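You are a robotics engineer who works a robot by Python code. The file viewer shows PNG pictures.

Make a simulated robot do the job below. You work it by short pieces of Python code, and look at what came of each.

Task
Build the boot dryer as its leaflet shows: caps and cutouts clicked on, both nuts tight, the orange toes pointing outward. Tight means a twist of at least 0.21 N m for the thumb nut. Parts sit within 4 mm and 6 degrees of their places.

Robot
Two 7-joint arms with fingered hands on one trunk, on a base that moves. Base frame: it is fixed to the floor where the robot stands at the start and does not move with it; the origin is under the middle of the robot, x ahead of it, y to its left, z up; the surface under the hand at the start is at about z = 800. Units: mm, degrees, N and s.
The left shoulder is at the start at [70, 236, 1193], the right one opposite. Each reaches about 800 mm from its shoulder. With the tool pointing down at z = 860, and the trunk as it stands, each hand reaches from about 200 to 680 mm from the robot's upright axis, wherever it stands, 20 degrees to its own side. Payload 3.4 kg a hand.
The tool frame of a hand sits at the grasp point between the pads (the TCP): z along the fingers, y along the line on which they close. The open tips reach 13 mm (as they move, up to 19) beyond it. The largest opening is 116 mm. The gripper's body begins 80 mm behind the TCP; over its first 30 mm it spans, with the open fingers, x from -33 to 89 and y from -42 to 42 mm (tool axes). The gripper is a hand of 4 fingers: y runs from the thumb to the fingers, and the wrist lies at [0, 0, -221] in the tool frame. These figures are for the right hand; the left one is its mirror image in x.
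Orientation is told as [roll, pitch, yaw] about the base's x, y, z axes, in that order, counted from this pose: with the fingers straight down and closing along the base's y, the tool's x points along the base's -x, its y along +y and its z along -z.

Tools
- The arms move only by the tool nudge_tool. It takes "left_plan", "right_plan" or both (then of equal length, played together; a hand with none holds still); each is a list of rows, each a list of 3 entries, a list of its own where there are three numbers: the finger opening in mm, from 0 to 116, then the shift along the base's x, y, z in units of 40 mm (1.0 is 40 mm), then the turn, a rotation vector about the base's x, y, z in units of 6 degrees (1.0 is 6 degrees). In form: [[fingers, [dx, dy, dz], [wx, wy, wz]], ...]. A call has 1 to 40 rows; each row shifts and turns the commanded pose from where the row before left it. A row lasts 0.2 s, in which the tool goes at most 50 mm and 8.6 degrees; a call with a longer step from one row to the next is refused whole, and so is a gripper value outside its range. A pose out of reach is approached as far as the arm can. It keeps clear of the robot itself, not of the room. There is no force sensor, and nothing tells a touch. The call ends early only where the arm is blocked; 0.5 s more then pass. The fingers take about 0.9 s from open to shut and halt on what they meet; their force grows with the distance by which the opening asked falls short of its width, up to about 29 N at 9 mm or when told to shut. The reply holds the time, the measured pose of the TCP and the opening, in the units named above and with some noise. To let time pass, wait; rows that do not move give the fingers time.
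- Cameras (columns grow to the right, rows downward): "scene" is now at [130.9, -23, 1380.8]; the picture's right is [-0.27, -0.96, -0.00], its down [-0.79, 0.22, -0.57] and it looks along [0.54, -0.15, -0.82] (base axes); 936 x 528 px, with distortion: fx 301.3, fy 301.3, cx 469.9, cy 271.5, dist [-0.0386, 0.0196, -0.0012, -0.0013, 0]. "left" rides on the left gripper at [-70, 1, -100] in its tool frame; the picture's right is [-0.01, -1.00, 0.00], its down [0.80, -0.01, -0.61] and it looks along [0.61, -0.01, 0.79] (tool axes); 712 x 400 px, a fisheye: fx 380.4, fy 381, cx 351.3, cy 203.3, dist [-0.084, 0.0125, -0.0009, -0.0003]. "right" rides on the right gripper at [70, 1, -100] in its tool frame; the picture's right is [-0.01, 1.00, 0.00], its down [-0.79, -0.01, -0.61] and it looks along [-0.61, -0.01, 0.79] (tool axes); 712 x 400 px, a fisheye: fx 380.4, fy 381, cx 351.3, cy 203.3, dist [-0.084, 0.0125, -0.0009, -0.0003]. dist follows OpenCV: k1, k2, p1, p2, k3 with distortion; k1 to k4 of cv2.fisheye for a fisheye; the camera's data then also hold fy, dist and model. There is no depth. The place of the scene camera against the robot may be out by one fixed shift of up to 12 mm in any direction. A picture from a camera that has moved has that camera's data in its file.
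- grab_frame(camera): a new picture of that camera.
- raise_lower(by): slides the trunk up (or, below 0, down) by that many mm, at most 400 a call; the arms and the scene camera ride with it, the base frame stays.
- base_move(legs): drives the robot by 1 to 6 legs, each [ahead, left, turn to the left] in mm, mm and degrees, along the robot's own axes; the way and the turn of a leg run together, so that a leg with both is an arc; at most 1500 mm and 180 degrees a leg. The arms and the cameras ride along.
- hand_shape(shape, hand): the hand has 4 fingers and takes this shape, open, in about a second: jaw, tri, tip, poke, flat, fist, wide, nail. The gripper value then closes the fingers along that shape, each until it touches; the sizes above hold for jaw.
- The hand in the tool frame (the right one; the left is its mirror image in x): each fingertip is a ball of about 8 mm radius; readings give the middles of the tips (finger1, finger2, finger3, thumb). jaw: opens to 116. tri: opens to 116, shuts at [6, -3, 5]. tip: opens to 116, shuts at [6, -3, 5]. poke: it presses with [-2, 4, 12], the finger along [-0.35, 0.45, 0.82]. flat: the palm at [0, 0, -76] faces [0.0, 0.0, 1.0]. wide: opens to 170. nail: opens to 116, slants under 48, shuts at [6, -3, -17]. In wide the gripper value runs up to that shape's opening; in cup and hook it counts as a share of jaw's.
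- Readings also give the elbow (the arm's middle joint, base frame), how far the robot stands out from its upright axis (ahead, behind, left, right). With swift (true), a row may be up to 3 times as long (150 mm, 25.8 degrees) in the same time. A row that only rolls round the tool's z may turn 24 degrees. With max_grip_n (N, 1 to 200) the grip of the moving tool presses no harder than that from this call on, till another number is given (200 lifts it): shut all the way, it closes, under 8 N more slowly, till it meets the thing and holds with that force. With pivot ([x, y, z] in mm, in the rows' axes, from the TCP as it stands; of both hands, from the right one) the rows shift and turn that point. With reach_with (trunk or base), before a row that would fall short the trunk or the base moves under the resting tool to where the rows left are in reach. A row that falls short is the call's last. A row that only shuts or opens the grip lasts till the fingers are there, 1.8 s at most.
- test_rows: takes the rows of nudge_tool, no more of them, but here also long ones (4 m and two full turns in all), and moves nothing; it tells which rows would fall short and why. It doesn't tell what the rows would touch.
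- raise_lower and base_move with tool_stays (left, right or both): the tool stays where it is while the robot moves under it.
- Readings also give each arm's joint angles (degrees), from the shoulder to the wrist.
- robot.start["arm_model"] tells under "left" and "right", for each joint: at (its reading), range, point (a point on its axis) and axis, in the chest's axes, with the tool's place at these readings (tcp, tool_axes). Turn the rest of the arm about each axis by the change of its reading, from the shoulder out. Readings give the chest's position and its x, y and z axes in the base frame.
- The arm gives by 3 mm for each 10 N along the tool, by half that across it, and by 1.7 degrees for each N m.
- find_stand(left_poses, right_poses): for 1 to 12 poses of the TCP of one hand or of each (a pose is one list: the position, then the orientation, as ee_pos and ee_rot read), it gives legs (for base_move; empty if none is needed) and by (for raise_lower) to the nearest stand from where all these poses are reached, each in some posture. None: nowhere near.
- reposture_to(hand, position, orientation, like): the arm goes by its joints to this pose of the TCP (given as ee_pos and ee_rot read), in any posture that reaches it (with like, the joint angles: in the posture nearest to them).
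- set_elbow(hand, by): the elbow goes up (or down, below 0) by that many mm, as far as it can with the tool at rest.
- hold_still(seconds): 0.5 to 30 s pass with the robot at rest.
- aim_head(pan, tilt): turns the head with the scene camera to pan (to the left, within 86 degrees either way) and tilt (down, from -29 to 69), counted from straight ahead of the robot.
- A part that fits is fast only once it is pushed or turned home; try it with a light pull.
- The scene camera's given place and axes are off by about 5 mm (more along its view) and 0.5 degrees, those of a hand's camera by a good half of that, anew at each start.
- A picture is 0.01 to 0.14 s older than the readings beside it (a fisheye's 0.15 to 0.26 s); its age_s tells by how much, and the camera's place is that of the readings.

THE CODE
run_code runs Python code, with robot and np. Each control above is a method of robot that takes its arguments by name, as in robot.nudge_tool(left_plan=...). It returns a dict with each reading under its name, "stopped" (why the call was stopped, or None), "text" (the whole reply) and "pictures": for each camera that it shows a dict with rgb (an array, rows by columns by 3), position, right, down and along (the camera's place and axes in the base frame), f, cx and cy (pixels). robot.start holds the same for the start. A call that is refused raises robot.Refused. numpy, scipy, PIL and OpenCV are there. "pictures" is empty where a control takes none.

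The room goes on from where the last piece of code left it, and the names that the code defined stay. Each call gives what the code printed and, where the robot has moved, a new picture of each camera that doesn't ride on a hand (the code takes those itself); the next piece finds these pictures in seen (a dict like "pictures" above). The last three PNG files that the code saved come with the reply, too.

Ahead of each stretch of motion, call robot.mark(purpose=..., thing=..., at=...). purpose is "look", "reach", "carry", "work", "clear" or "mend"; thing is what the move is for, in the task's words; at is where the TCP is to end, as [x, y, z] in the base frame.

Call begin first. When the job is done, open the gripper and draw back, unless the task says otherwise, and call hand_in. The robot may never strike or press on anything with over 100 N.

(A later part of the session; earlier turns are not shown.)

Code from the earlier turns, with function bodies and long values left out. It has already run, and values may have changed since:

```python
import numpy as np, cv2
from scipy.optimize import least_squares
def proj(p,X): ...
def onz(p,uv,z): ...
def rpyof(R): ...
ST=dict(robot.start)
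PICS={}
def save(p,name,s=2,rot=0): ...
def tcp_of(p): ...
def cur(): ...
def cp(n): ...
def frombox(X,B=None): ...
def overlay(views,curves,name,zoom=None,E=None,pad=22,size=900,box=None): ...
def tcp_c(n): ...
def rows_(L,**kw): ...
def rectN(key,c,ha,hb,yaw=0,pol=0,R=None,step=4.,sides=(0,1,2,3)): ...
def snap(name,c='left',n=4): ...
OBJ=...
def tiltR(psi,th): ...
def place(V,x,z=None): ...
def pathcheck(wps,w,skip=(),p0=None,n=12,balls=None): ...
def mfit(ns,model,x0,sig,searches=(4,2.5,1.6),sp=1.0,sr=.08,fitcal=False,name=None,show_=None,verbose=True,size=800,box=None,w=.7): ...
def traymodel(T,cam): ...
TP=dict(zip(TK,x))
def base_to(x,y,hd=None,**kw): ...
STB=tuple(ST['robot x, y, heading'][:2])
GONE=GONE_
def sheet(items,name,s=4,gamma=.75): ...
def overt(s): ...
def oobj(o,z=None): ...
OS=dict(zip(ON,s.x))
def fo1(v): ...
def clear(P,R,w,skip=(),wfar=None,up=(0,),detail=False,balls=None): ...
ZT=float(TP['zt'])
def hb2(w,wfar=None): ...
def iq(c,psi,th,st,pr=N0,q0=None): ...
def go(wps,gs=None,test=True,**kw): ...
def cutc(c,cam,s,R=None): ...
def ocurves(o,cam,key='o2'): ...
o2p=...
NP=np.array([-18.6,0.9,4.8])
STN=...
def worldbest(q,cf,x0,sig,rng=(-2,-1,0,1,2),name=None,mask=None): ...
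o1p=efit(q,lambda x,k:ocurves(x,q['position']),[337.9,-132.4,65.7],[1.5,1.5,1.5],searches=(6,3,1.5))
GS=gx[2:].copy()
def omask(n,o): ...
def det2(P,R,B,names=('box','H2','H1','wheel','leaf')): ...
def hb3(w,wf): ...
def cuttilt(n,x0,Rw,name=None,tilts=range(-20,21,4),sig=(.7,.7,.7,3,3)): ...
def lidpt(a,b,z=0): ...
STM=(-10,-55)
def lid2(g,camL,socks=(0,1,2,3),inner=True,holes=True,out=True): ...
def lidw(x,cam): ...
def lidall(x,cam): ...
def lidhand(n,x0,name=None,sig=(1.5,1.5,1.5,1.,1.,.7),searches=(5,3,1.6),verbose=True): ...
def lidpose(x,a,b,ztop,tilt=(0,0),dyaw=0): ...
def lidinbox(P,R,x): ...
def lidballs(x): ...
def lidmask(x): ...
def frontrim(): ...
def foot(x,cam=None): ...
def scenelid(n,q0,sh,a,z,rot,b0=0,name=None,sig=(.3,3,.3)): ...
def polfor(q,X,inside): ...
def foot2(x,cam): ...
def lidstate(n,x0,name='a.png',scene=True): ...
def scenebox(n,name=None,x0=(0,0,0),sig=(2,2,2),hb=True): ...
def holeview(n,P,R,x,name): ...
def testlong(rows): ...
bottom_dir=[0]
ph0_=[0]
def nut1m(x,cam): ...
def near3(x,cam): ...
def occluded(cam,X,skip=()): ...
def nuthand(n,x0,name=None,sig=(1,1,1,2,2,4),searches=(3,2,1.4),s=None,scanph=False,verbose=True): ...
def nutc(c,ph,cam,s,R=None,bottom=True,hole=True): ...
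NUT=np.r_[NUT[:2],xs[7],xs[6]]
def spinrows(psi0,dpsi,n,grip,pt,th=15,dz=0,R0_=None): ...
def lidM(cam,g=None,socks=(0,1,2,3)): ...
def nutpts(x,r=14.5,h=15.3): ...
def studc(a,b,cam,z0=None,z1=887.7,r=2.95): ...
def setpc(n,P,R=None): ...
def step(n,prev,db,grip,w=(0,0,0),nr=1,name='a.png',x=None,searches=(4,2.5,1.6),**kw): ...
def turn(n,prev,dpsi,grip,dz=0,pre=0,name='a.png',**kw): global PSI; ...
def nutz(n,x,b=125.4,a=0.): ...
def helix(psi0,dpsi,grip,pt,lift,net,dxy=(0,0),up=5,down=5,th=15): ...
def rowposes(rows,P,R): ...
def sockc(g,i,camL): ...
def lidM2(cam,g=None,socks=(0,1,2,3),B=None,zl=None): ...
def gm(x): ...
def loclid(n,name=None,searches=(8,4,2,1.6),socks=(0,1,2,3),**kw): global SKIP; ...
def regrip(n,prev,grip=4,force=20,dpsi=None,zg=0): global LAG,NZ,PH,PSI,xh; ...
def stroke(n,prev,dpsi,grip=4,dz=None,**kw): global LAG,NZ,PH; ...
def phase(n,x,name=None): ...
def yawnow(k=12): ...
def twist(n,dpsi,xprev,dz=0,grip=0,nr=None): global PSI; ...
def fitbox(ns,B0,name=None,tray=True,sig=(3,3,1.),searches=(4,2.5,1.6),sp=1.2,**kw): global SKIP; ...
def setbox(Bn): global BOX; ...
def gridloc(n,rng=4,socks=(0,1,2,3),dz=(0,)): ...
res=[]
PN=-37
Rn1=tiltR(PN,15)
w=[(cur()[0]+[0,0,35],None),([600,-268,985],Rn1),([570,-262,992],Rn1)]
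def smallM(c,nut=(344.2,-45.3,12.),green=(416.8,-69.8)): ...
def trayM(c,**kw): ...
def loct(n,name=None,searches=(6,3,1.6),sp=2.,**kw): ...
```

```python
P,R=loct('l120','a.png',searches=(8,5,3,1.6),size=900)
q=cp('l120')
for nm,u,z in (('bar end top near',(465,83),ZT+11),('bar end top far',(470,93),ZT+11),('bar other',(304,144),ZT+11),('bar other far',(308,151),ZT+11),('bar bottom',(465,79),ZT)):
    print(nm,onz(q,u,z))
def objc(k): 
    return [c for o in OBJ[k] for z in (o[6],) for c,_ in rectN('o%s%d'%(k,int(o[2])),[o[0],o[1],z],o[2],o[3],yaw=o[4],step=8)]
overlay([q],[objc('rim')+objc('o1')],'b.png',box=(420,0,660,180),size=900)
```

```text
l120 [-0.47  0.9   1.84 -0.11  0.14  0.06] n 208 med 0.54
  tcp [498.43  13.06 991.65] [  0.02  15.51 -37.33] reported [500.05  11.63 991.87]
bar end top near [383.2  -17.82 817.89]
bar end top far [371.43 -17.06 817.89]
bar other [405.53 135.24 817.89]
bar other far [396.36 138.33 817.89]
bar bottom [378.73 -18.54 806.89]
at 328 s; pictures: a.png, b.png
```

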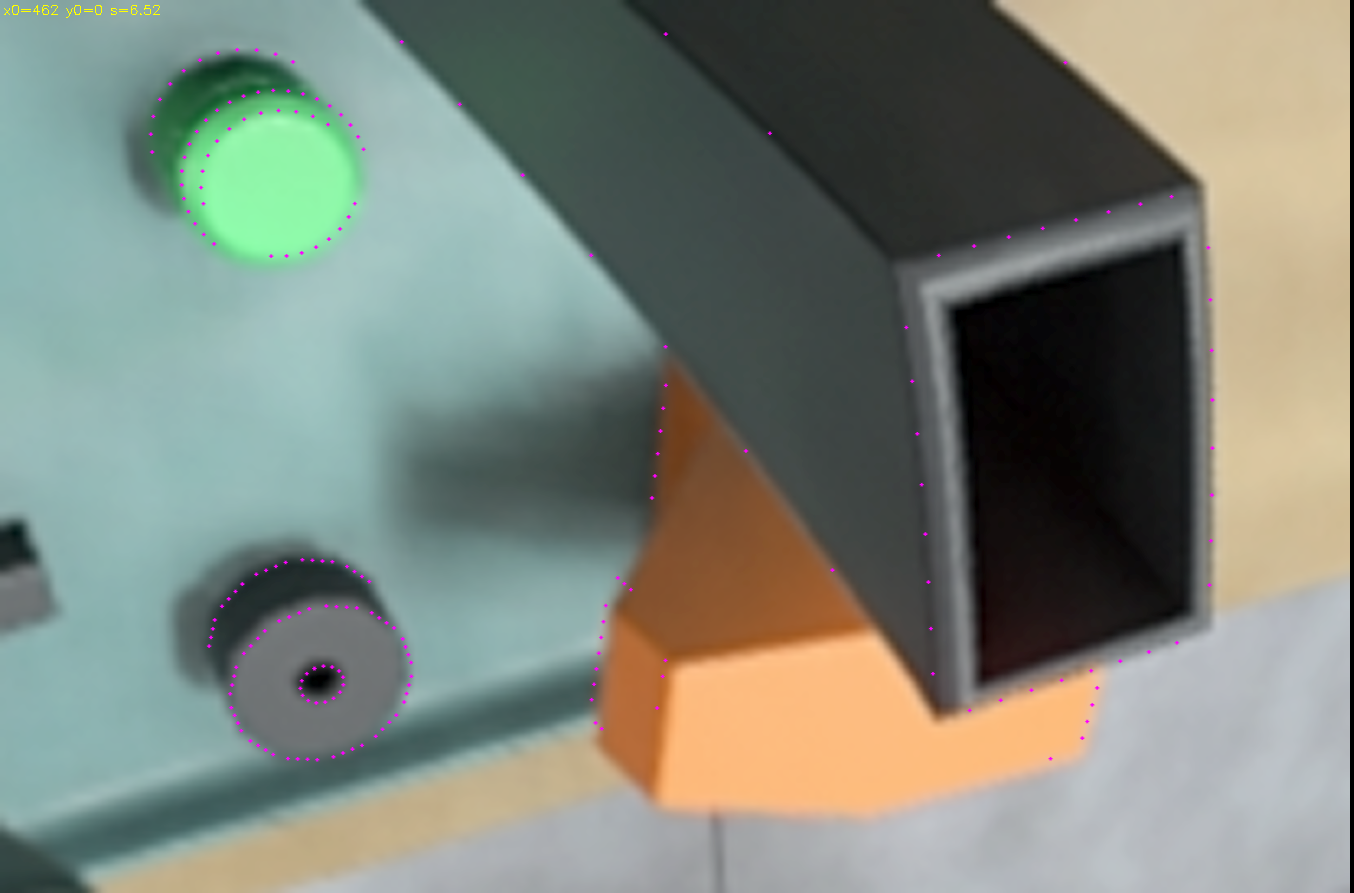

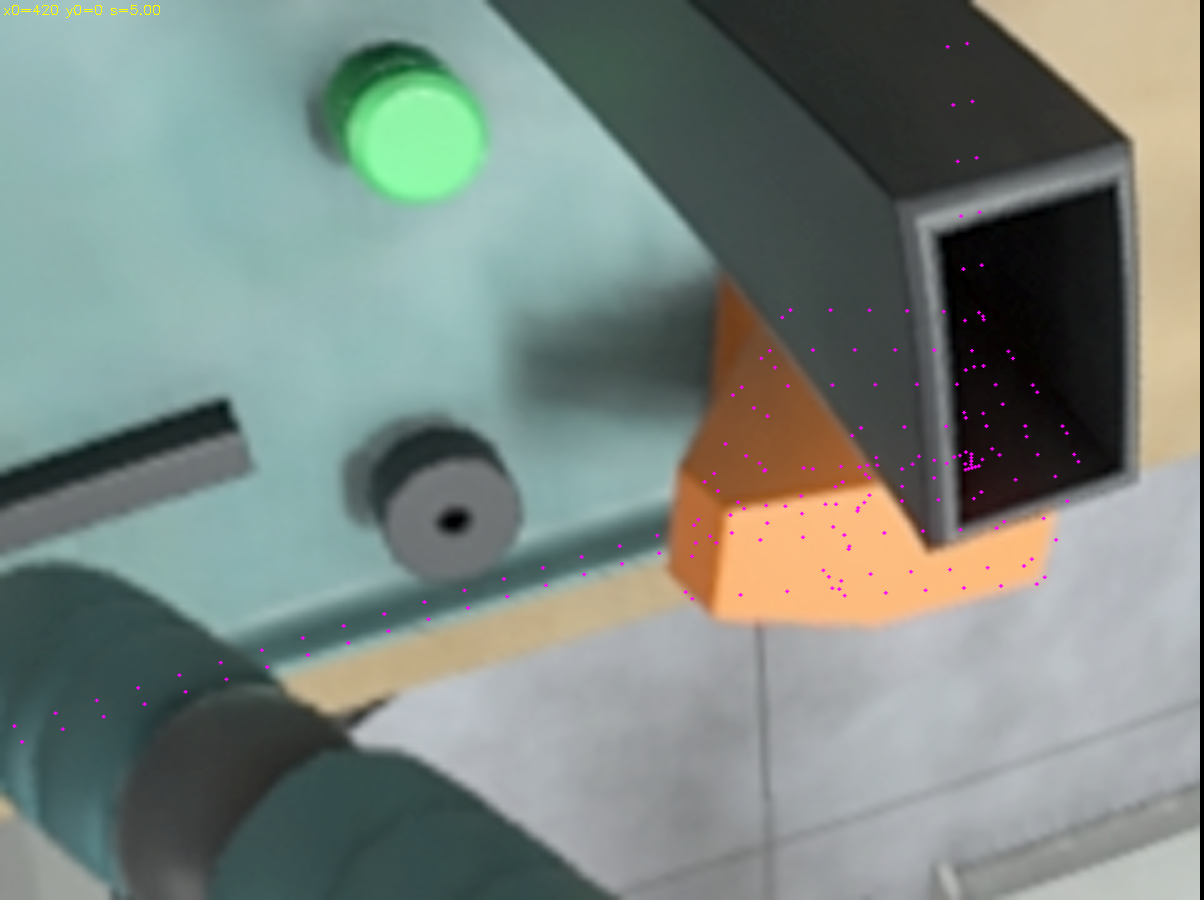

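```python
OBJ['bar1']=[(389.0,59.7,5.7,78.5,-9.0,ZT,ZT+11.5)]
print(OS)
D=overt(OS); K=list(D); V=place(np.array(list(D.values())),o1p)
overlay([q],[[V]],'b.png',box=(530,40,660,140),size=900)
for k,v in zip(K,proj(q,V)): print(k,D[k],((v-[530,40])*9).round())
```

```text
{'bx': np.float64(23.639807286977344), 'by': np.float64(17.791812939754436), 'hm': np.float64(16.045872211652597), 'xt': np.float64(55.65365194727937), 'yt': np.float64(11.200562891976224), 'zt': np.float64(48.06774751049719), 'xt2': np.float64(52.04924453839791), 'yt2': np.float64(11.10321648704757), 'H': np.float64(58.699618680033595), 'xk': 21, 'yk': 14.8, 'xh': np.float64(-19.836355768283774), 'yh': np.float64(13.27823301638476), 'ym': np.float64(16.421891022791602), 'zm': np.float64(43.24663905009448)}
Bt+ [23.64 17.79  0.  ] [279. 356.]
Bh+ [-23.64  17.79   0.  ] [631. 348.]
Mt+ [23.64 17.79 16.05] [341. 450.]
Mh+ [-23.64  17.79  16.05] [698. 439.]
TL+ [55.65 11.2  48.07] [196. 624.]
TT+ [52.05 11.1  58.7 ] [274. 699.]
KT+ [21.  14.8 58.7] [546. 710.]
HT+ [-19.84  13.28  58.7 ] [869. 679.]
HM+ [-23.64  16.42  43.25] [819. 597.]
Bt- [ 23.64 -17.79   0.  ] [313.  67.]
Bh- [-23.64 -17.79   0.  ] [680.  75.]
Mt- [ 23.64 -17.79  16.05] [384. 154.]
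Mh- [-23.64 -17.79  16.05] [755. 160.]
TL- [ 55.65 -11.2   48.07] [226. 424.]
TT- [ 52.05 -11.1   58.7 ] [310. 500.]
KT- [ 21.  -14.8  58.7] [606. 454.]
HT- [-19.84 -13.28  58.7 ] [932. 462.]
HM- [-23.64 -16.42  43.25] [887. 333.]
at 328 s; pictures: b.png
```

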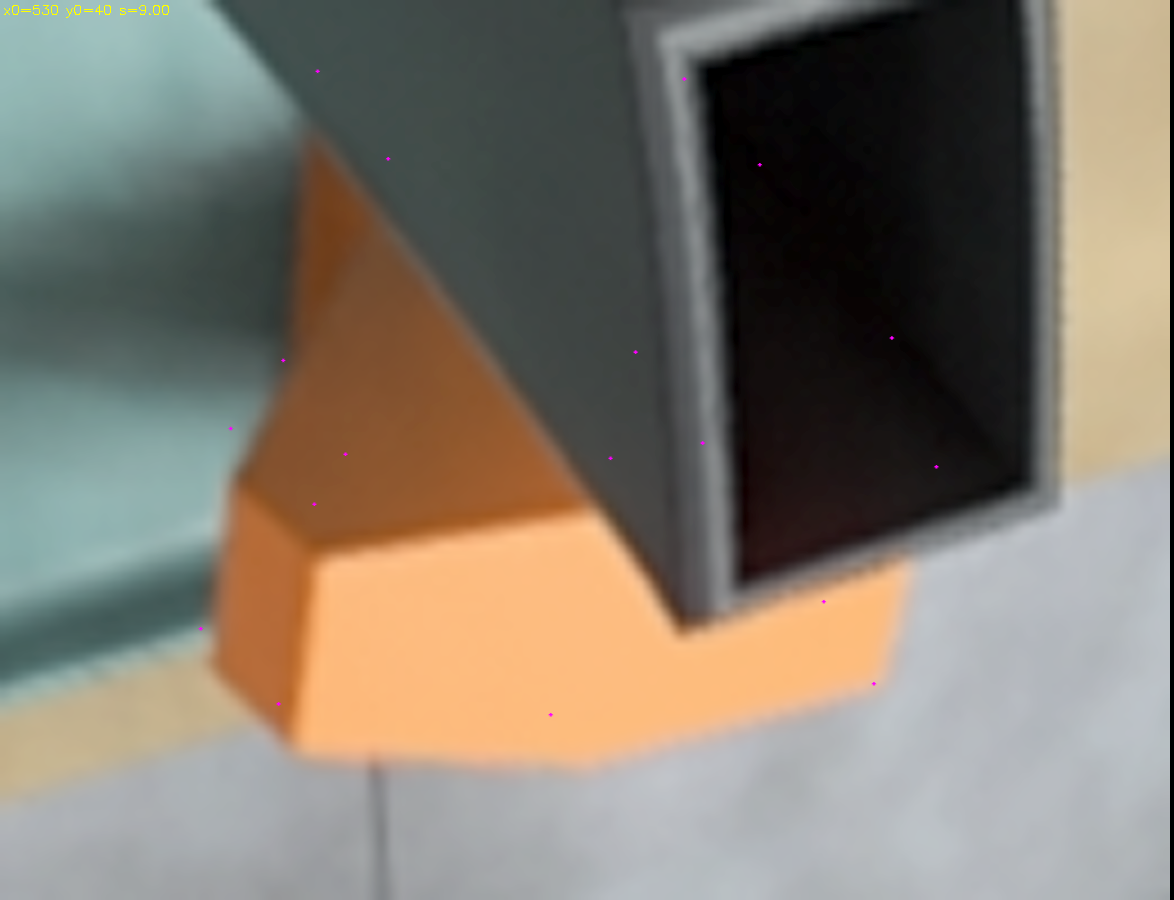

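```python
obs={'TL-':(235,480),'TT-':(315,555),'TL+':(212,662),'TT+':(295,755),'HT+':(885,682),'KT+':(592,768)}
def f(z):
    s=dict(OS); s['xk']=z[3]; s['yk']=z[4]; D=overt(s); V=place(np.array([D[k] for k in obs]),z[:3])
    return np.r_[(proj(q,V)-(np.array(list(obs.values()))/9+[530,40]-0.45)).ravel(),(z[3]-21)/5,(z[4]-14.8)/1]
r=least_squares(f,np.r_[o1p,21,14.8]); print(r.x,r.fun.round(1))
o1old=o1p.copy(); o1p=r.x[:3].copy(); OS['xk']=r.x[3]
def mod(x,c): return traymodel(TP,c)+smallM(c,nut=(x[3],x[4],x[5]),green=(x[6],x[7]))+[('o1',ocurves(x[:3],c))]
OBJ['o1']=oobj(o1p)
x=mfit(['l120'],mod,np.r_[o1p,344.2,-45.3,12,416.8,-69.8],[1.5,1.5,2,.7,.7,4,.7,.7],searches=(3,2,1.5),sp=2,name='a.png',size=900)
print(tcp_c('l120')[0])
```

```text
[ 336.78 -131.91   69.64   17.86   16.36] [-0.2  0.1  0.1 -0.   0.4  1.5 -0.3 -0.7  0.4  1.1 -0.4 -1.8 -0.6  1.6]
l120 [-0.48  1.11  1.8  -0.02  0.07  0.06] n 245 med 0.26
x [ 335.73 -131.02   68.59  345.59  -45.     12.38  416.7   -69.23]
[498.54  13.16 991.7 ]
at 328 s; pictures: a.png
```

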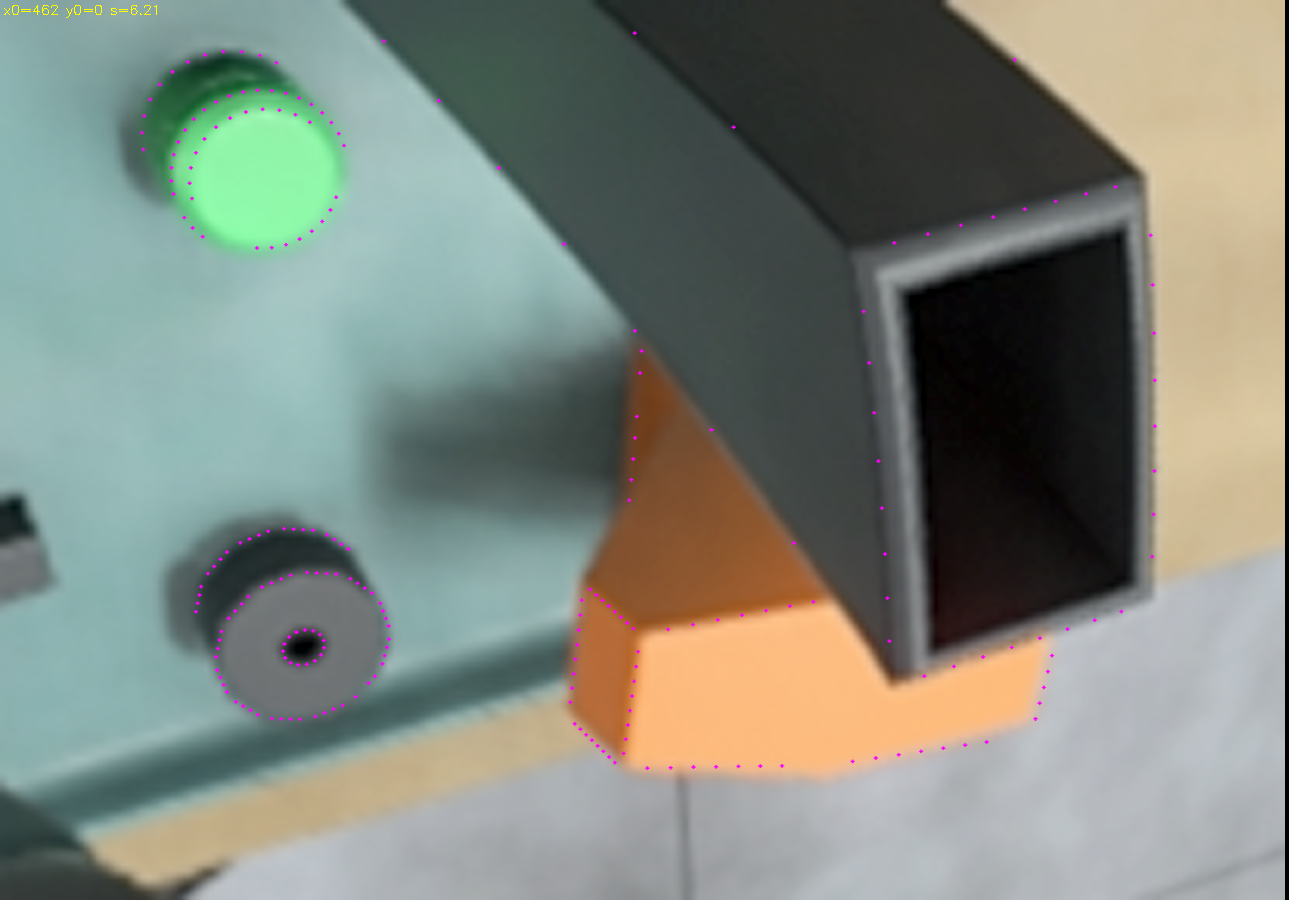

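```python
o1p=np.array([336.2,-131.4,69.1]); OBJ['o1']=oobj(o1p); NUT1=np.array([345.1,-45.1,12.])
OS['yk']=15.8
res=[]
for th in (9,11,13,15):
  for h in (10,11):
    for psi in range(-52,-29,2):
        R=tiltR(psi,th); P=np.array([*NUT1[:2],ZT+h])-R@NP; cl=clear(P,R,34,skip=('nut1','floor'),up=(0,8,15,25,40,80),balls=hb2(34),detail=True); res.append((cl[0][1],th,h,psi,cl))
for r in sorted(res,reverse=True)[:14]: print(r)
print([r for r in sorted(res,reverse=True) if r[1]==15][:4])
```

```text
(3.6, 13, 11, -40, [('o1', 3.6), ('rim', 4.1), ('bar1', 4.6)])
(3.5, 13, 10, -40, [('rim', 3.5), ('o1', 3.5), ('bar1', 4.2)])
(3.3, 15, 11, -42, [('rim', 3.3), ('o1', 3.8), ('bar1', 4.7)])
(3.3, 13, 11, -42, [('rim', 3.3), ('bar1', 4.7), ('o1', 5.1)])
(3.3, 11, 11, -42, [('rim', 3.3), ('bar1', 4.7), ('o1', 6.2)])
(3.1, 15, 10, -42, [('rim', 3.1), ('o1', 3.3), ('bar1', 4.3)])
(3.1, 13, 10, -42, [('rim', 3.1), ('bar1', 4.3), ('o1', 4.9)])
(3.1, 11, 11, -40, [('rim', 3.1), ('bar1', 4.6), ('o1', 4.8)])
(2.8, 11, 10, -42, [('rim', 2.8), ('bar1', 4.3), ('o1', 6.0)])
(2.7, 11, 11, -38, [('rim', 2.7), ('o1', 3.4), ('bar1', 4.6)])
(2.6, 15, 11, -44, [('rim', 2.6), ('bar1', 4.9), ('o1', 5.2)])
(2.6, 13, 11, -44, [('rim', 2.6), ('bar1', 4.9), ('o1', 6.5)])
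(2.6, 11, 11, -44, [('rim', 2.6), ('bar1', 4.9), ('o1', 7.6)])
(2.6, 9, 11, -44, [('rim', 2.6), ('bar1', 4.8), ('o1', 8.7)])
[(3.3, 15, 11, -42, [('rim', 3.3), ('o1', 3.8), ('bar1', 4.7)]), (3.1, 15, 10, -42, [('rim', 3.1), ('o1', 3.3), ('bar1', 4.3)]), (2.6, 15, 11, -44, [('rim', 2.6), ('bar1', 4.9), ('o1', 5.2)]), (2.4, 15, 11, -40, [('o1', 2.4), ('rim', 4.0), ('bar1', 4.6)])]
at 328 s; pictures: none, as the robot has not moved
```

```python
PN=-42; Rn1=tiltR(PN,15); Pg=np.array([*NUT1[:2],ZT+10.7])-Rn1@NP
off=tcp_of(PICS['l120'])[0]-tcp_c('l120')[0]; print(off)
w=[(np.array([400,0,975]),Rn1),(Pg+[0,6,90],Rn1),(Pg+[0,0,52],Rn1)]
print(Pg,pathcheck(w,34,balls=hb2(34),p0=tcp_c('l120')))
go([(p+off,r) for p,r in w],gs=[(0,34)],vmax=36)
snap('l121'); save(PICS['l121'],'b.png'); setpc('l121',tcp_of(PICS['l121'])[0]-off)
P,R=loct('l121','a.png',size=900,searches=(8,5,3,1.6))
```

```text
[ 1.51 -1.53  0.17]
[332.07 -34.58 827.04] ([('o1', 11.7), ('t1', 12.8), ('nut1', 40.5)], array([332., -35., 879.]))
t 330.6 stop None |pos [331.6, -35.3, 881.9] rot [-0.1, 15.0, -41.7] w 32.8 
  q [16.2, 101.4, -41.0, 128.4, -82.8, 71.6, -33.1] elb [411.8, 197.2, 1229.8] chest [-91.2, 96.2, 1192.9]
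  rows 8 cam tcp [331.32 -34.11 882.43] [ -0.17  15.01 -41.68]
  err [-2.26  2.    3.22] q [16.2, 101.4, -41.0, 128.4, -82.8, 71.6, -33.1] elbow [411.8, 197.2, 1229.8]
l121 [ 0.56 -0.54 -1.67 -0.02 -0.03 -0.01] n 99 med 0.37
  tcp [332.21 -35.55 883.06] [ -0.14  15.03 -41.69] reported [331.32 -34.11 882.43]
at 331 s; pictures: scene, b.png, a.png
```

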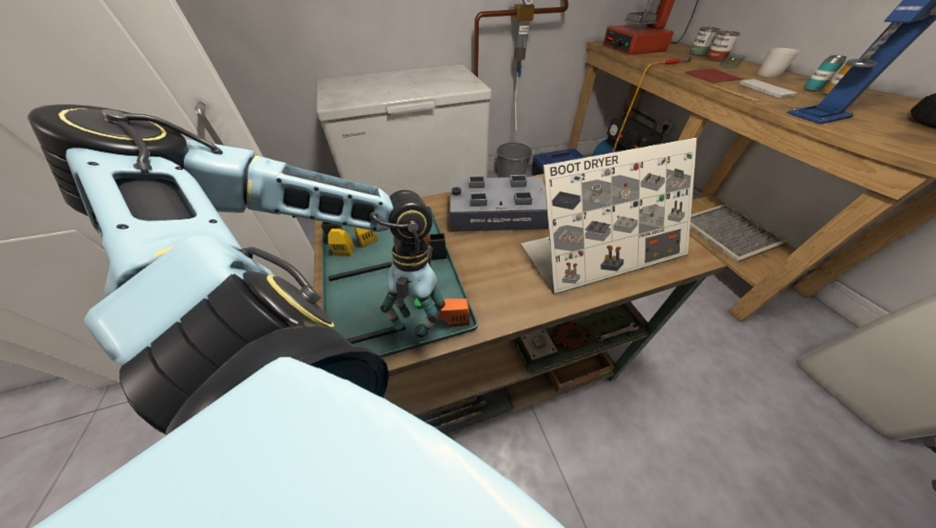

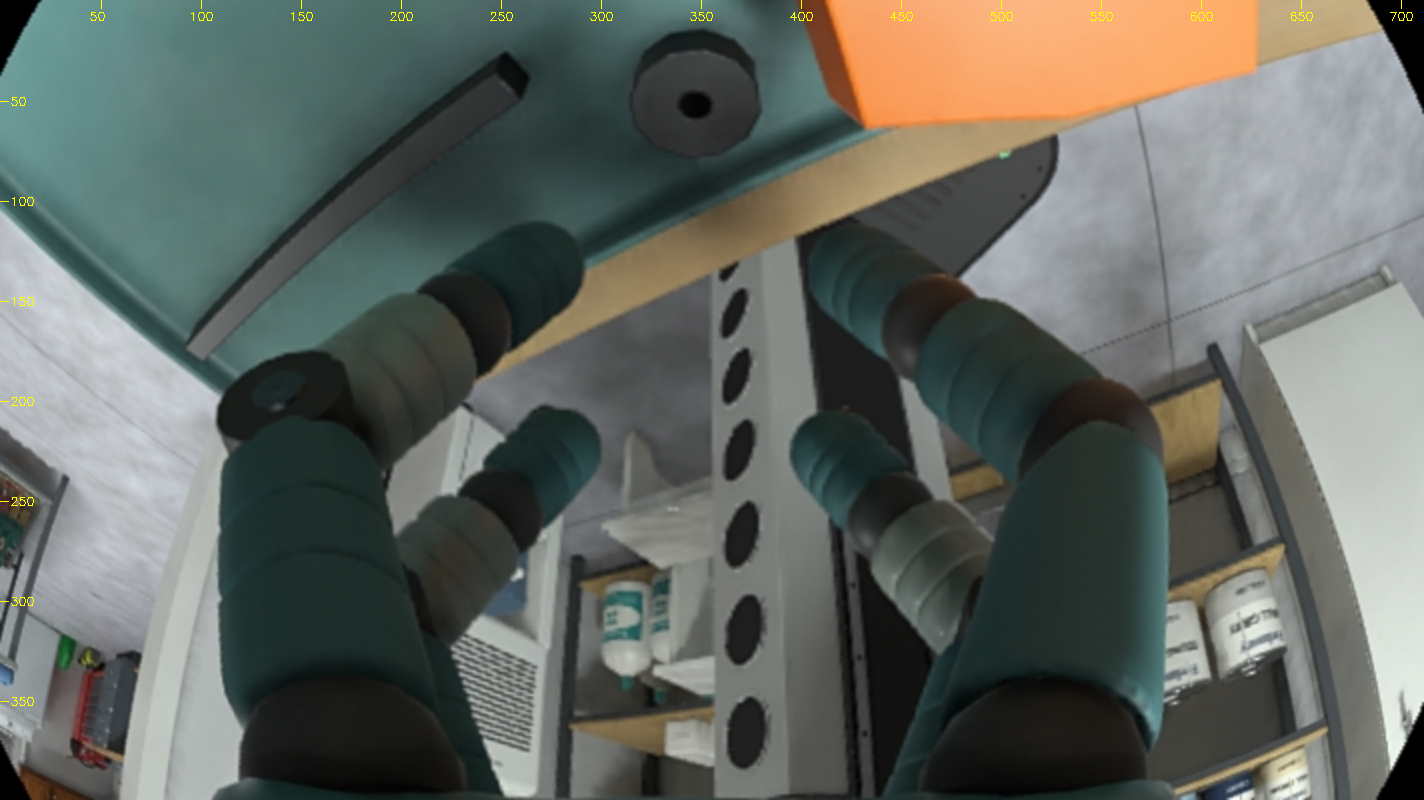

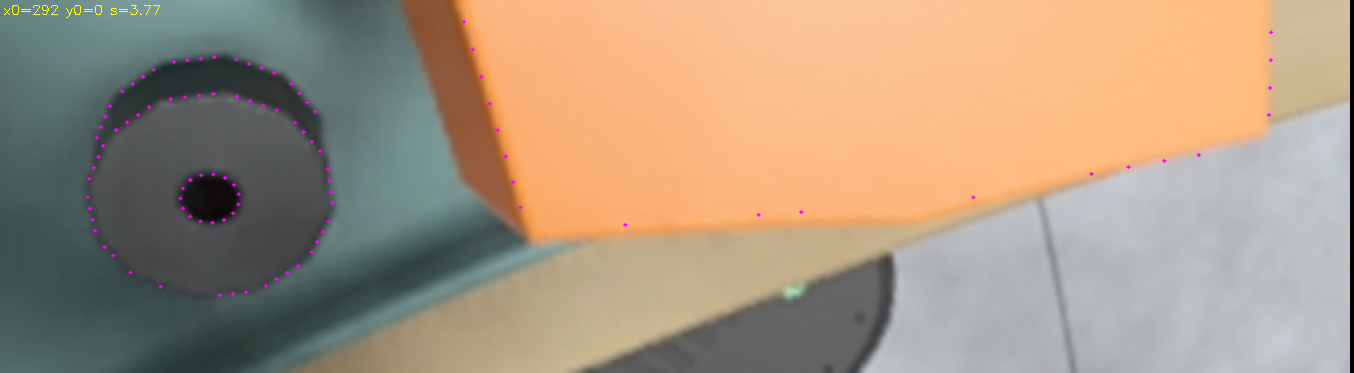

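```python
OS0=dict(OS); ko=['H','xk','yk','yt2','yh','xt2','xh']
def mod(x,c):
    OS.update(zip(ko,x[6:])); return traymodel(TP,c)+smallM(c,nut=(x[3],x[4],x[5]),green=(416.7,-69.4))+[('o1',ocurves(x[:3],c))]
x=mfit(['l120','l121'],mod,np.r_[o1p,NUT1,[OS0[k] for k in ko]],[1.5,1.5,2,.7,.7,4,1,3,1,.5,.5,.7,.7],searches=(5,3,2,1.5),sp=1.5,name='a.png',size=900,show_=['l121'])
OS.update(zip(ko,x[6:])); o1p=x[:3].copy(); NUT1=x[3:6].copy()
P,R=tcp_c('l121'); print(P,tcp_of(PICS['l121'])[0]); q=cp('l121')
print('bar',onz(q,(249,35),ZT+11),onz(q,(260,48),ZT+11),onz(q,(252,26),ZT),onz(q,(264,39),ZT))
OBJ['o1']=oobj(o1p); Pg=np.array([*NUT1[:2],ZT+10.7])-R@NP
print(Pg,Pg-P,clear(Pg,R,33,skip=('nut1','floor'),up=(0,8,15,25,40),balls=hb2(33),detail=True))
overlay([q],[objc('rim')],'b.png',box=(220,0,520,200),size=800)
```

```text
l120 [-0.32  1.03  1.95 -0.01  0.07  0.07] n 245 med 0.25
l121 [-0.4  -1.26 -1.75  0.02 -0.03  0.01] n 107 med 0.27
x [ 338.29 -131.27   69.95  345.55  -45.19   12.52   59.91   18.7    17.17   11.09   12.65   51.93  -18.53]
[333.27 -35.19 882.48] [331.32 -34.11 882.43]
bar [379.14 -19.52 817.89] [371.17 -17.89 817.89] [379.46 -18.1  806.89] [370.66 -16.75 806.89]
[332.47 -34.73 827.04] [ -0.8    0.46 -55.44] [('o1', 3.7), ('rim', 4.0), ('bar1', 4.7)]
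at 331 s; pictures: a.png, b.png
```

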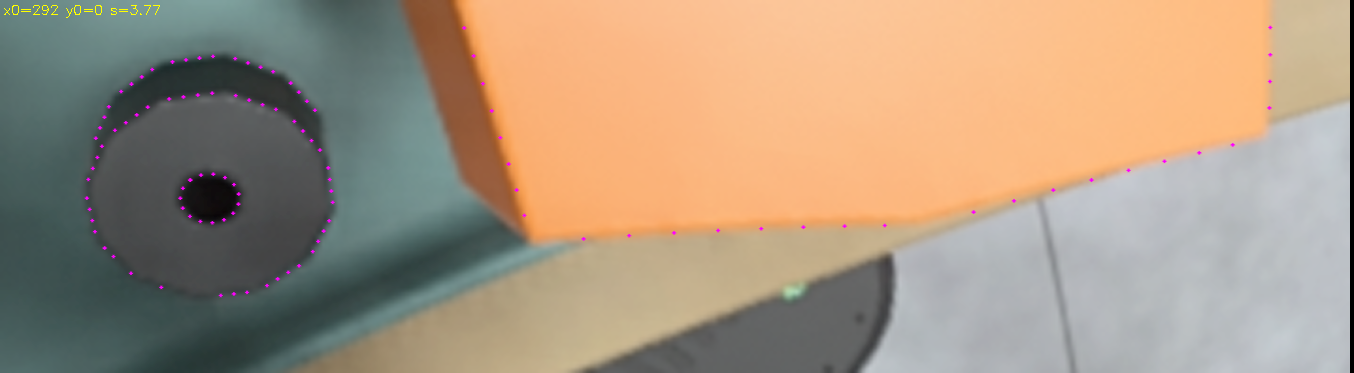

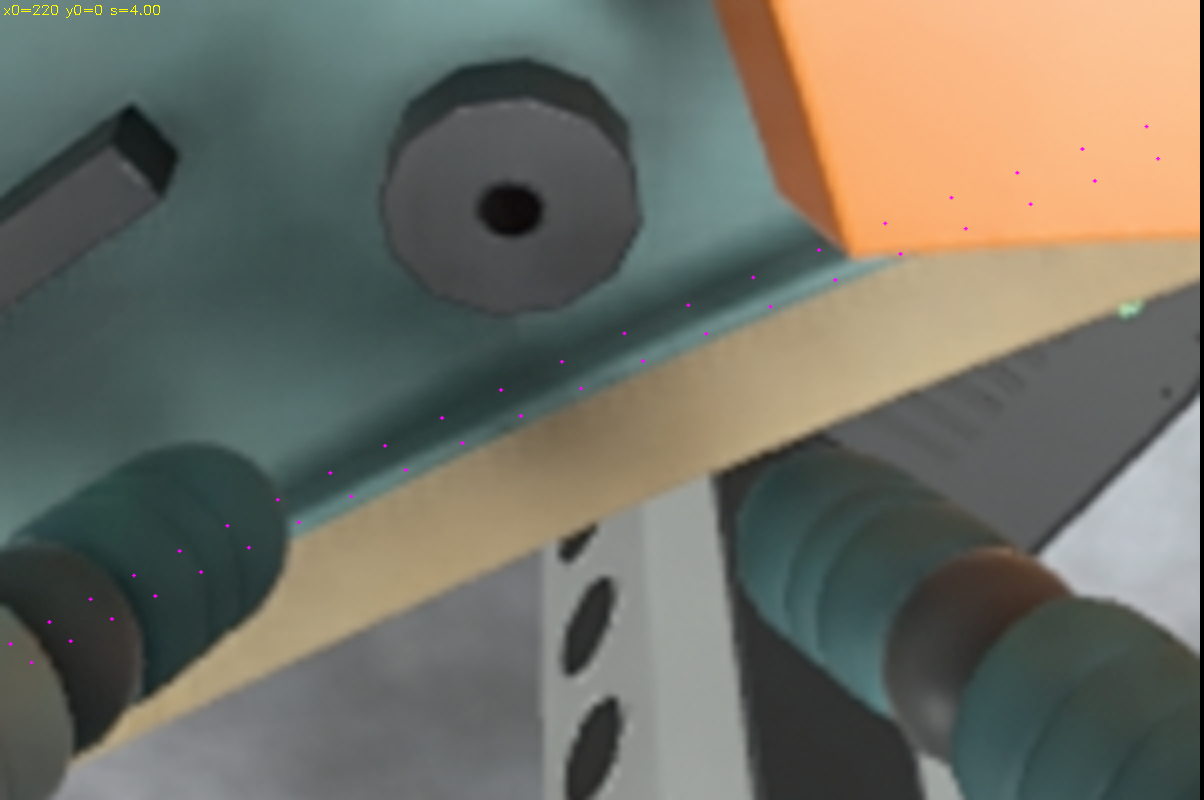

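```python
d=Pg-P+[0,0,14]
rows_([(34,d*.2,[0,0,0],1),(34,d*.65,[0,0,0],2),(34,d*.15,[0,0,0],1)])
snap('l122'); save(PICS['l122'],'b.png'); setpc('l122',P+d)
def smallM0(c): return smallM(c,nut=NUT1,green=(416.7,-69.4))
def trayM(c):
    M=traymodel(TP,c)+smallM0(c)
    for k,p in (('o1',o1p),('o2',o2p)):
        if k not in GONE: M.append((k,ocurves(p,c)))
    return M
P,R=loct('l122','a.png',size=900,searches=(8,5,3,1.6))
x0=np.r_[R.T@(np.r_[NUT1[:2],ZT]-P),0,0,(NUT1[2]-(PN-180))%30]; print(x0); x1=phase('l122',x0,'c.png'); print(x1, P+R@x1[:3], ST['left_fingertips'])
```

```text
t 331.8 stop None |pos [330.6, -34.9, 840.9] rot [-0.1, 15.0, -41.7] w 32.8 
  q [12.6, 95.4, -43.2, 125.1, -89.8, 69.3, -32.1] elb [415.4, 192.6, 1202.0] chest [-91.2, 96.1, 1192.9]
  cam tcp [329.89 -33.07 841.1 ] [ -0.15  14.99 -41.79]
l122 [-0.03 -1.92 -1.39 -0.04  0.01 -0.02] n 95 med 0.24
  tcp [331.56 -34.52 840.5 ] [ -0.13  15.04 -41.77] reported [329.89 -33.07 841.1 ]
[-25.66   1.42  27.9    0.     0.    24.52]
[-25.91   1.34  27.62  -0.2   -0.63  24.23] [345.73 -45.46 807.1 ] [[-19.0, 25.3, 5.0], [19.4, 25.2, 5.4], [18.7, -25.3, 5.2], [-19.1, -25.6, 5.3]]
at 332 s; pictures: scene, b.png, a.png, c.png
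```

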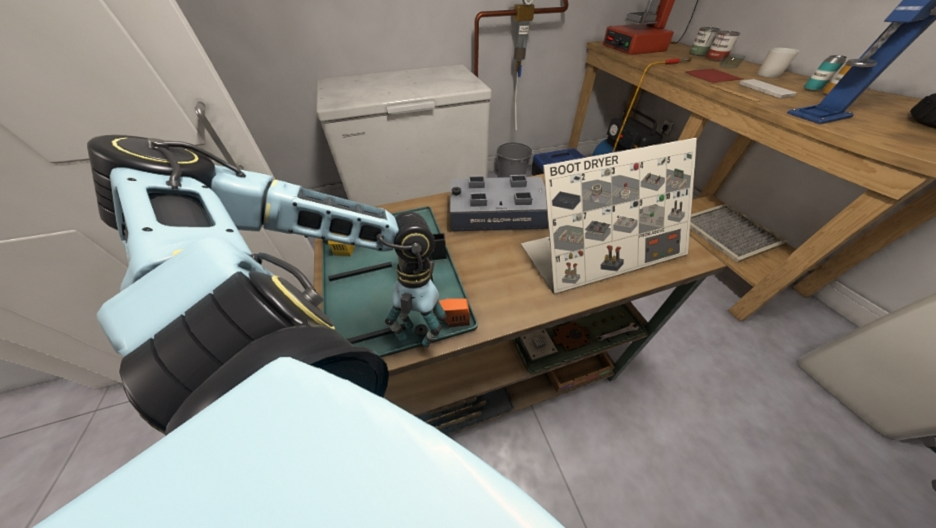

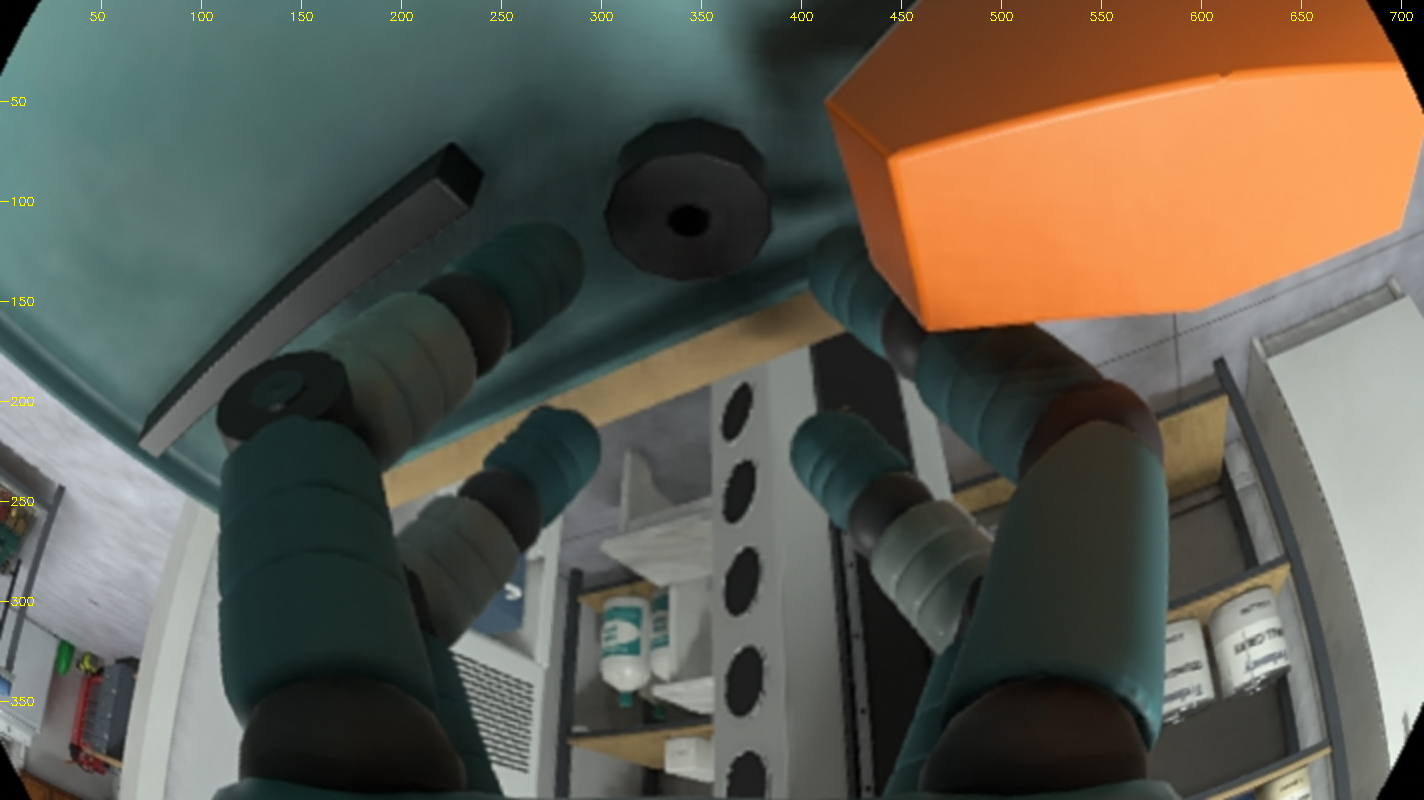

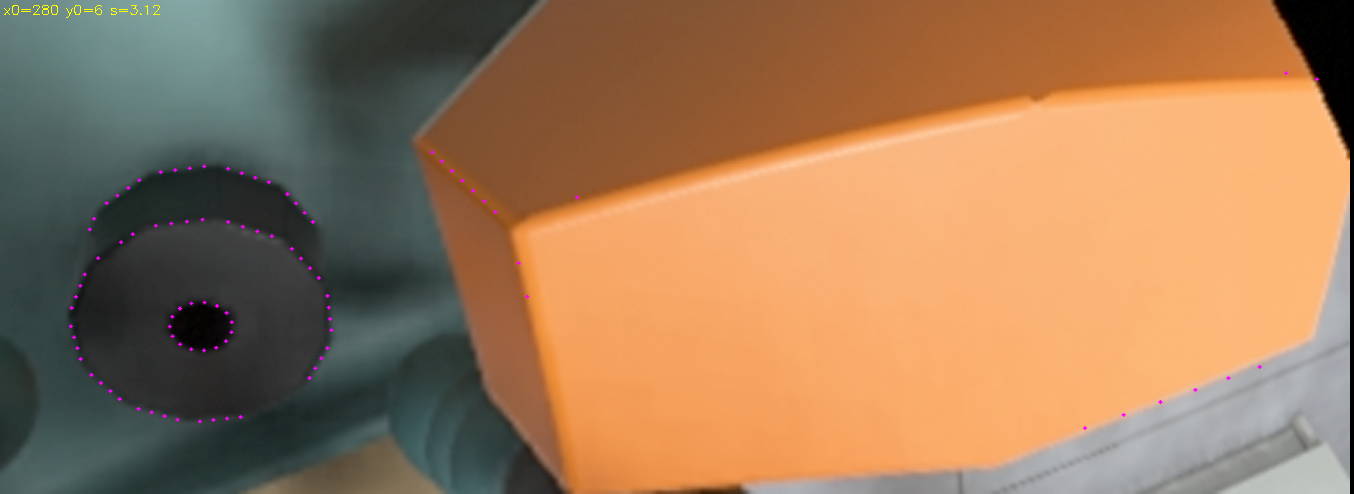

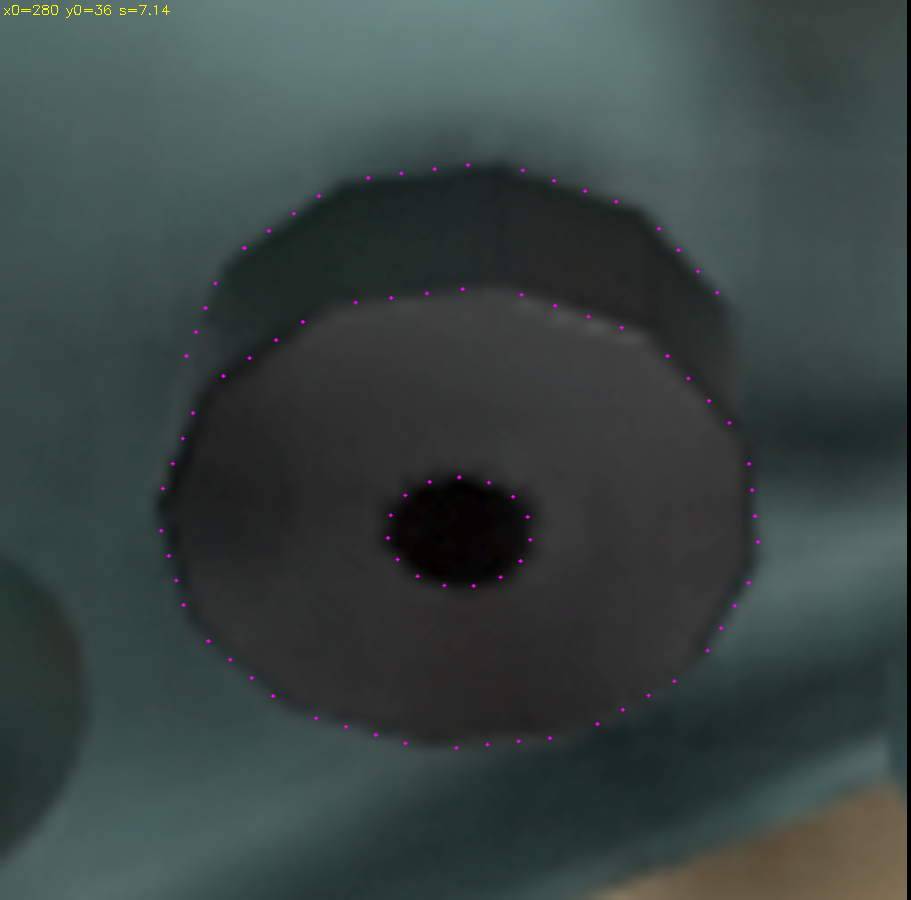

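```python
Pg=np.r_[(P+R@x1[:3])[:2],ZT+10.6]-R@NP; d=Pg-P; print(d)
rows_([(34,d*[.7,.7,.55],[0,0,0],1),(34,d*[.3,.3,.45],[0,0,0],2)])
snap('l123'); save(PICS['l123'],'b.png'); setpc('l123',P+d)
P,R=loct('l123',searches=(6,3,1.6))
x0=np.r_[R.T@(np.r_[NUT1[:2],ZT]-P),0,0,24.3]; print(x0); x1=phase('l123',x0,'c.png'); print(x1, P+R@x1[:3], ST['left_fingertips'])
ax=R.T@[0,0,1]; s=(NP[2]-x1[2])/ax[2]; print('axis at tips',x1[:3]+s*ax,'height',s)
```

```text
[  1.1   -0.47 -13.55]
t 332.9 stop None |pos [332.9, -35.1, 826.6] rot [-0.2, 15.0, -41.8] w 32.8 
  q [11.7, 93.0, -43.8, 123.2, -91.9, 69.0, -32.4] elb [419.1, 192.8, 1189.8] chest [-91.2, 96.2, 1192.9]
  cam tcp [331.63 -35.32 825.65] [ -0.17  14.96 -41.72]
l123 [-1.02  0.44 -1.46 -0.01 -0.01 -0.  ] n 76 med 0.4
  tcp [332.97 -35.11 826.91] [ -0.16  14.97 -41.72] reported [331.63 -35.32 825.65]
[-20.73   0.89  15.18   0.     0.    24.3 ]
[-21.03   0.83  14.98  -0.21  -0.92  23.63] [345.77 -45.46 807.  ] [[-19.0, 25.3, 5.0], [19.4, 25.2, 5.4], [18.7, -25.3, 5.2], [-19.1, -25.6, 5.3]]
axis at tips [-18.31   0.8    4.8 ] height 10.535225882685635
at 333 s; pictures: scene, b.png, c.png
```

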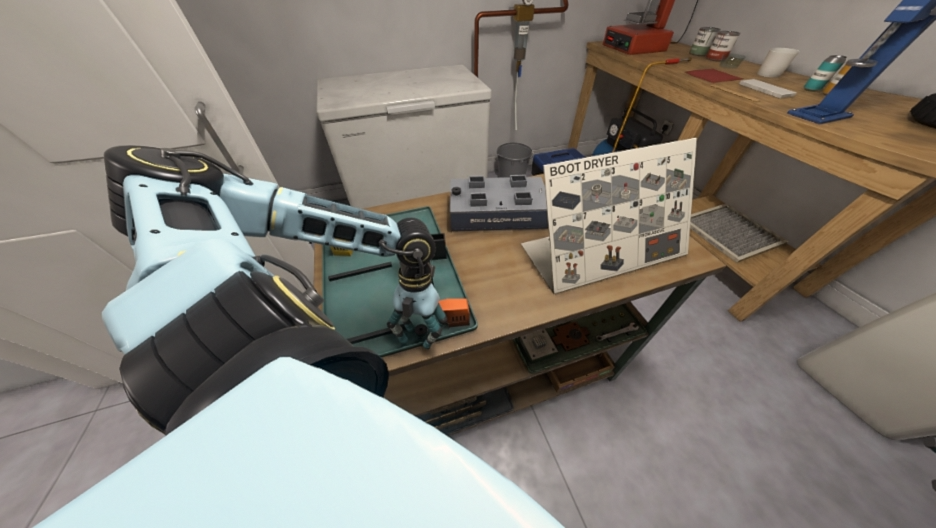

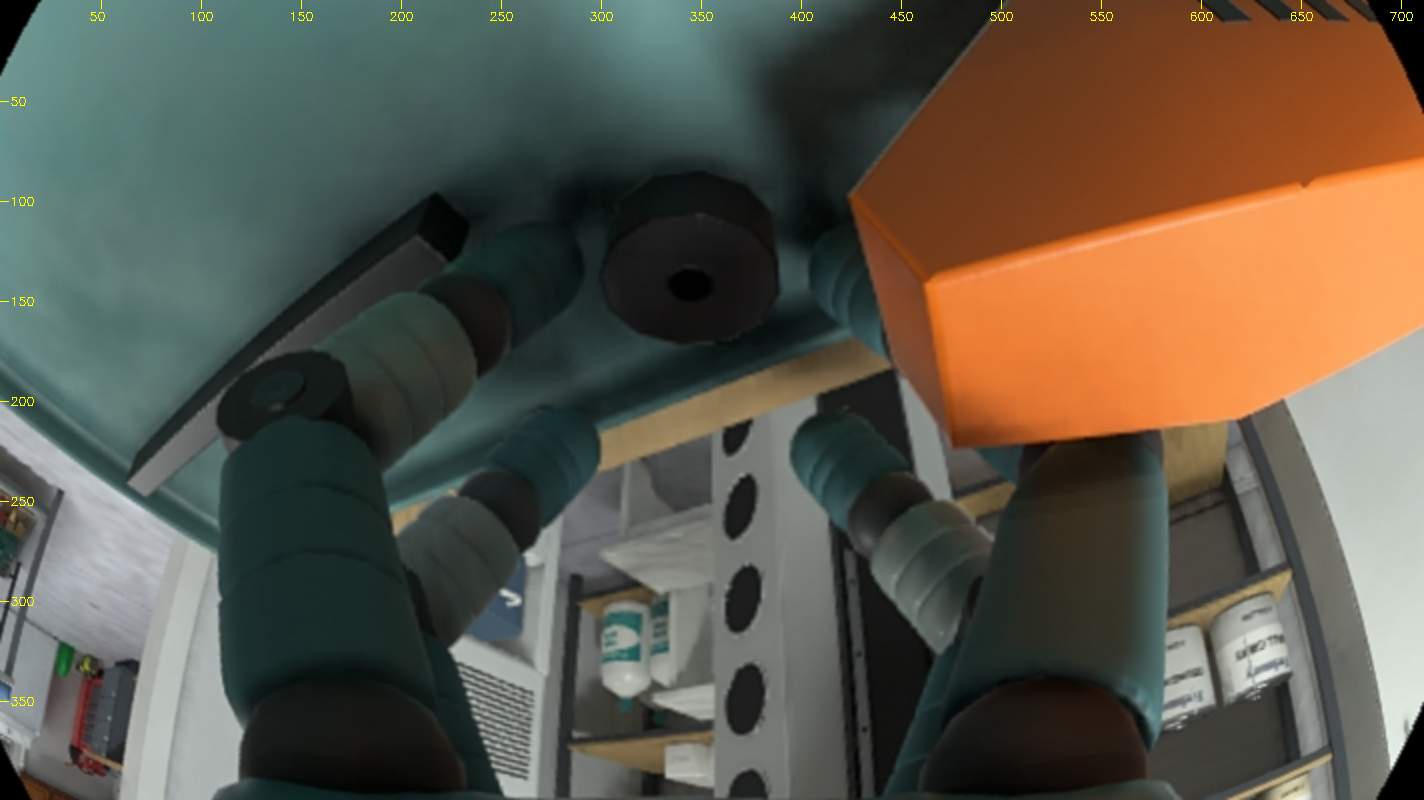

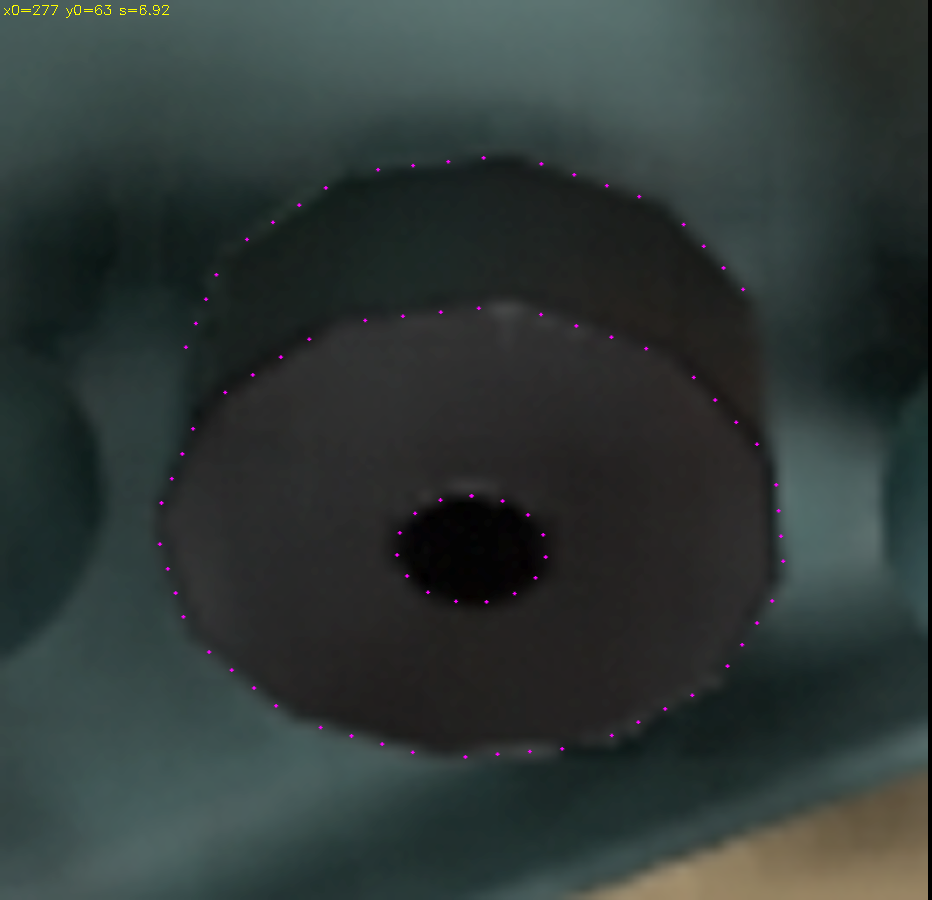

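```python
print(clear(P,R,22,skip=('nut1','floor'),up=(0,8,15,25,40,60,80),balls=hb2(22,12),detail=True))
rows_([(19,[0,0,0],[0,0,0],1),(19,[0,0,0],[0,0,0],2)],max_grip_n=7); print(ST['left_fingertips'])
snap('l124'); x2=phase('l124',x1,'c.png'); print(x2)
sheet([('l123',(240,60,450,260)),('l124',(240,60,450,260))],'b.png',s=4,gamma=.55)
```

```text
[('o1', 2.9), ('rim', 4.5), ('t1', 6.2)]
t 334.6 stop None |pos [333.0, -35.2, 826.5] rot [-0.2, 14.9, -41.8] w 20.7 
  q [11.7, 93.0, -43.8, 123.2, -91.9, 69.0, -32.4] elb [419.1, 192.8, 1189.8] chest [-91.2, 96.2, 1192.9]
  cam tcp [331.7  -35.44 825.58] [ -0.16  14.91 -41.73]
[[-18.7, 20.0, 5.1], [18.9, 11.2, 1.6], [19.1, -10.9, 1.8], [-18.8, -18.4, 4.8]]
[-19.92   0.39  13.5   -0.03  -1.04  20.28]
b.png [   0  840 1680]
at 335 s; pictures: scene, c.png, b.png
```

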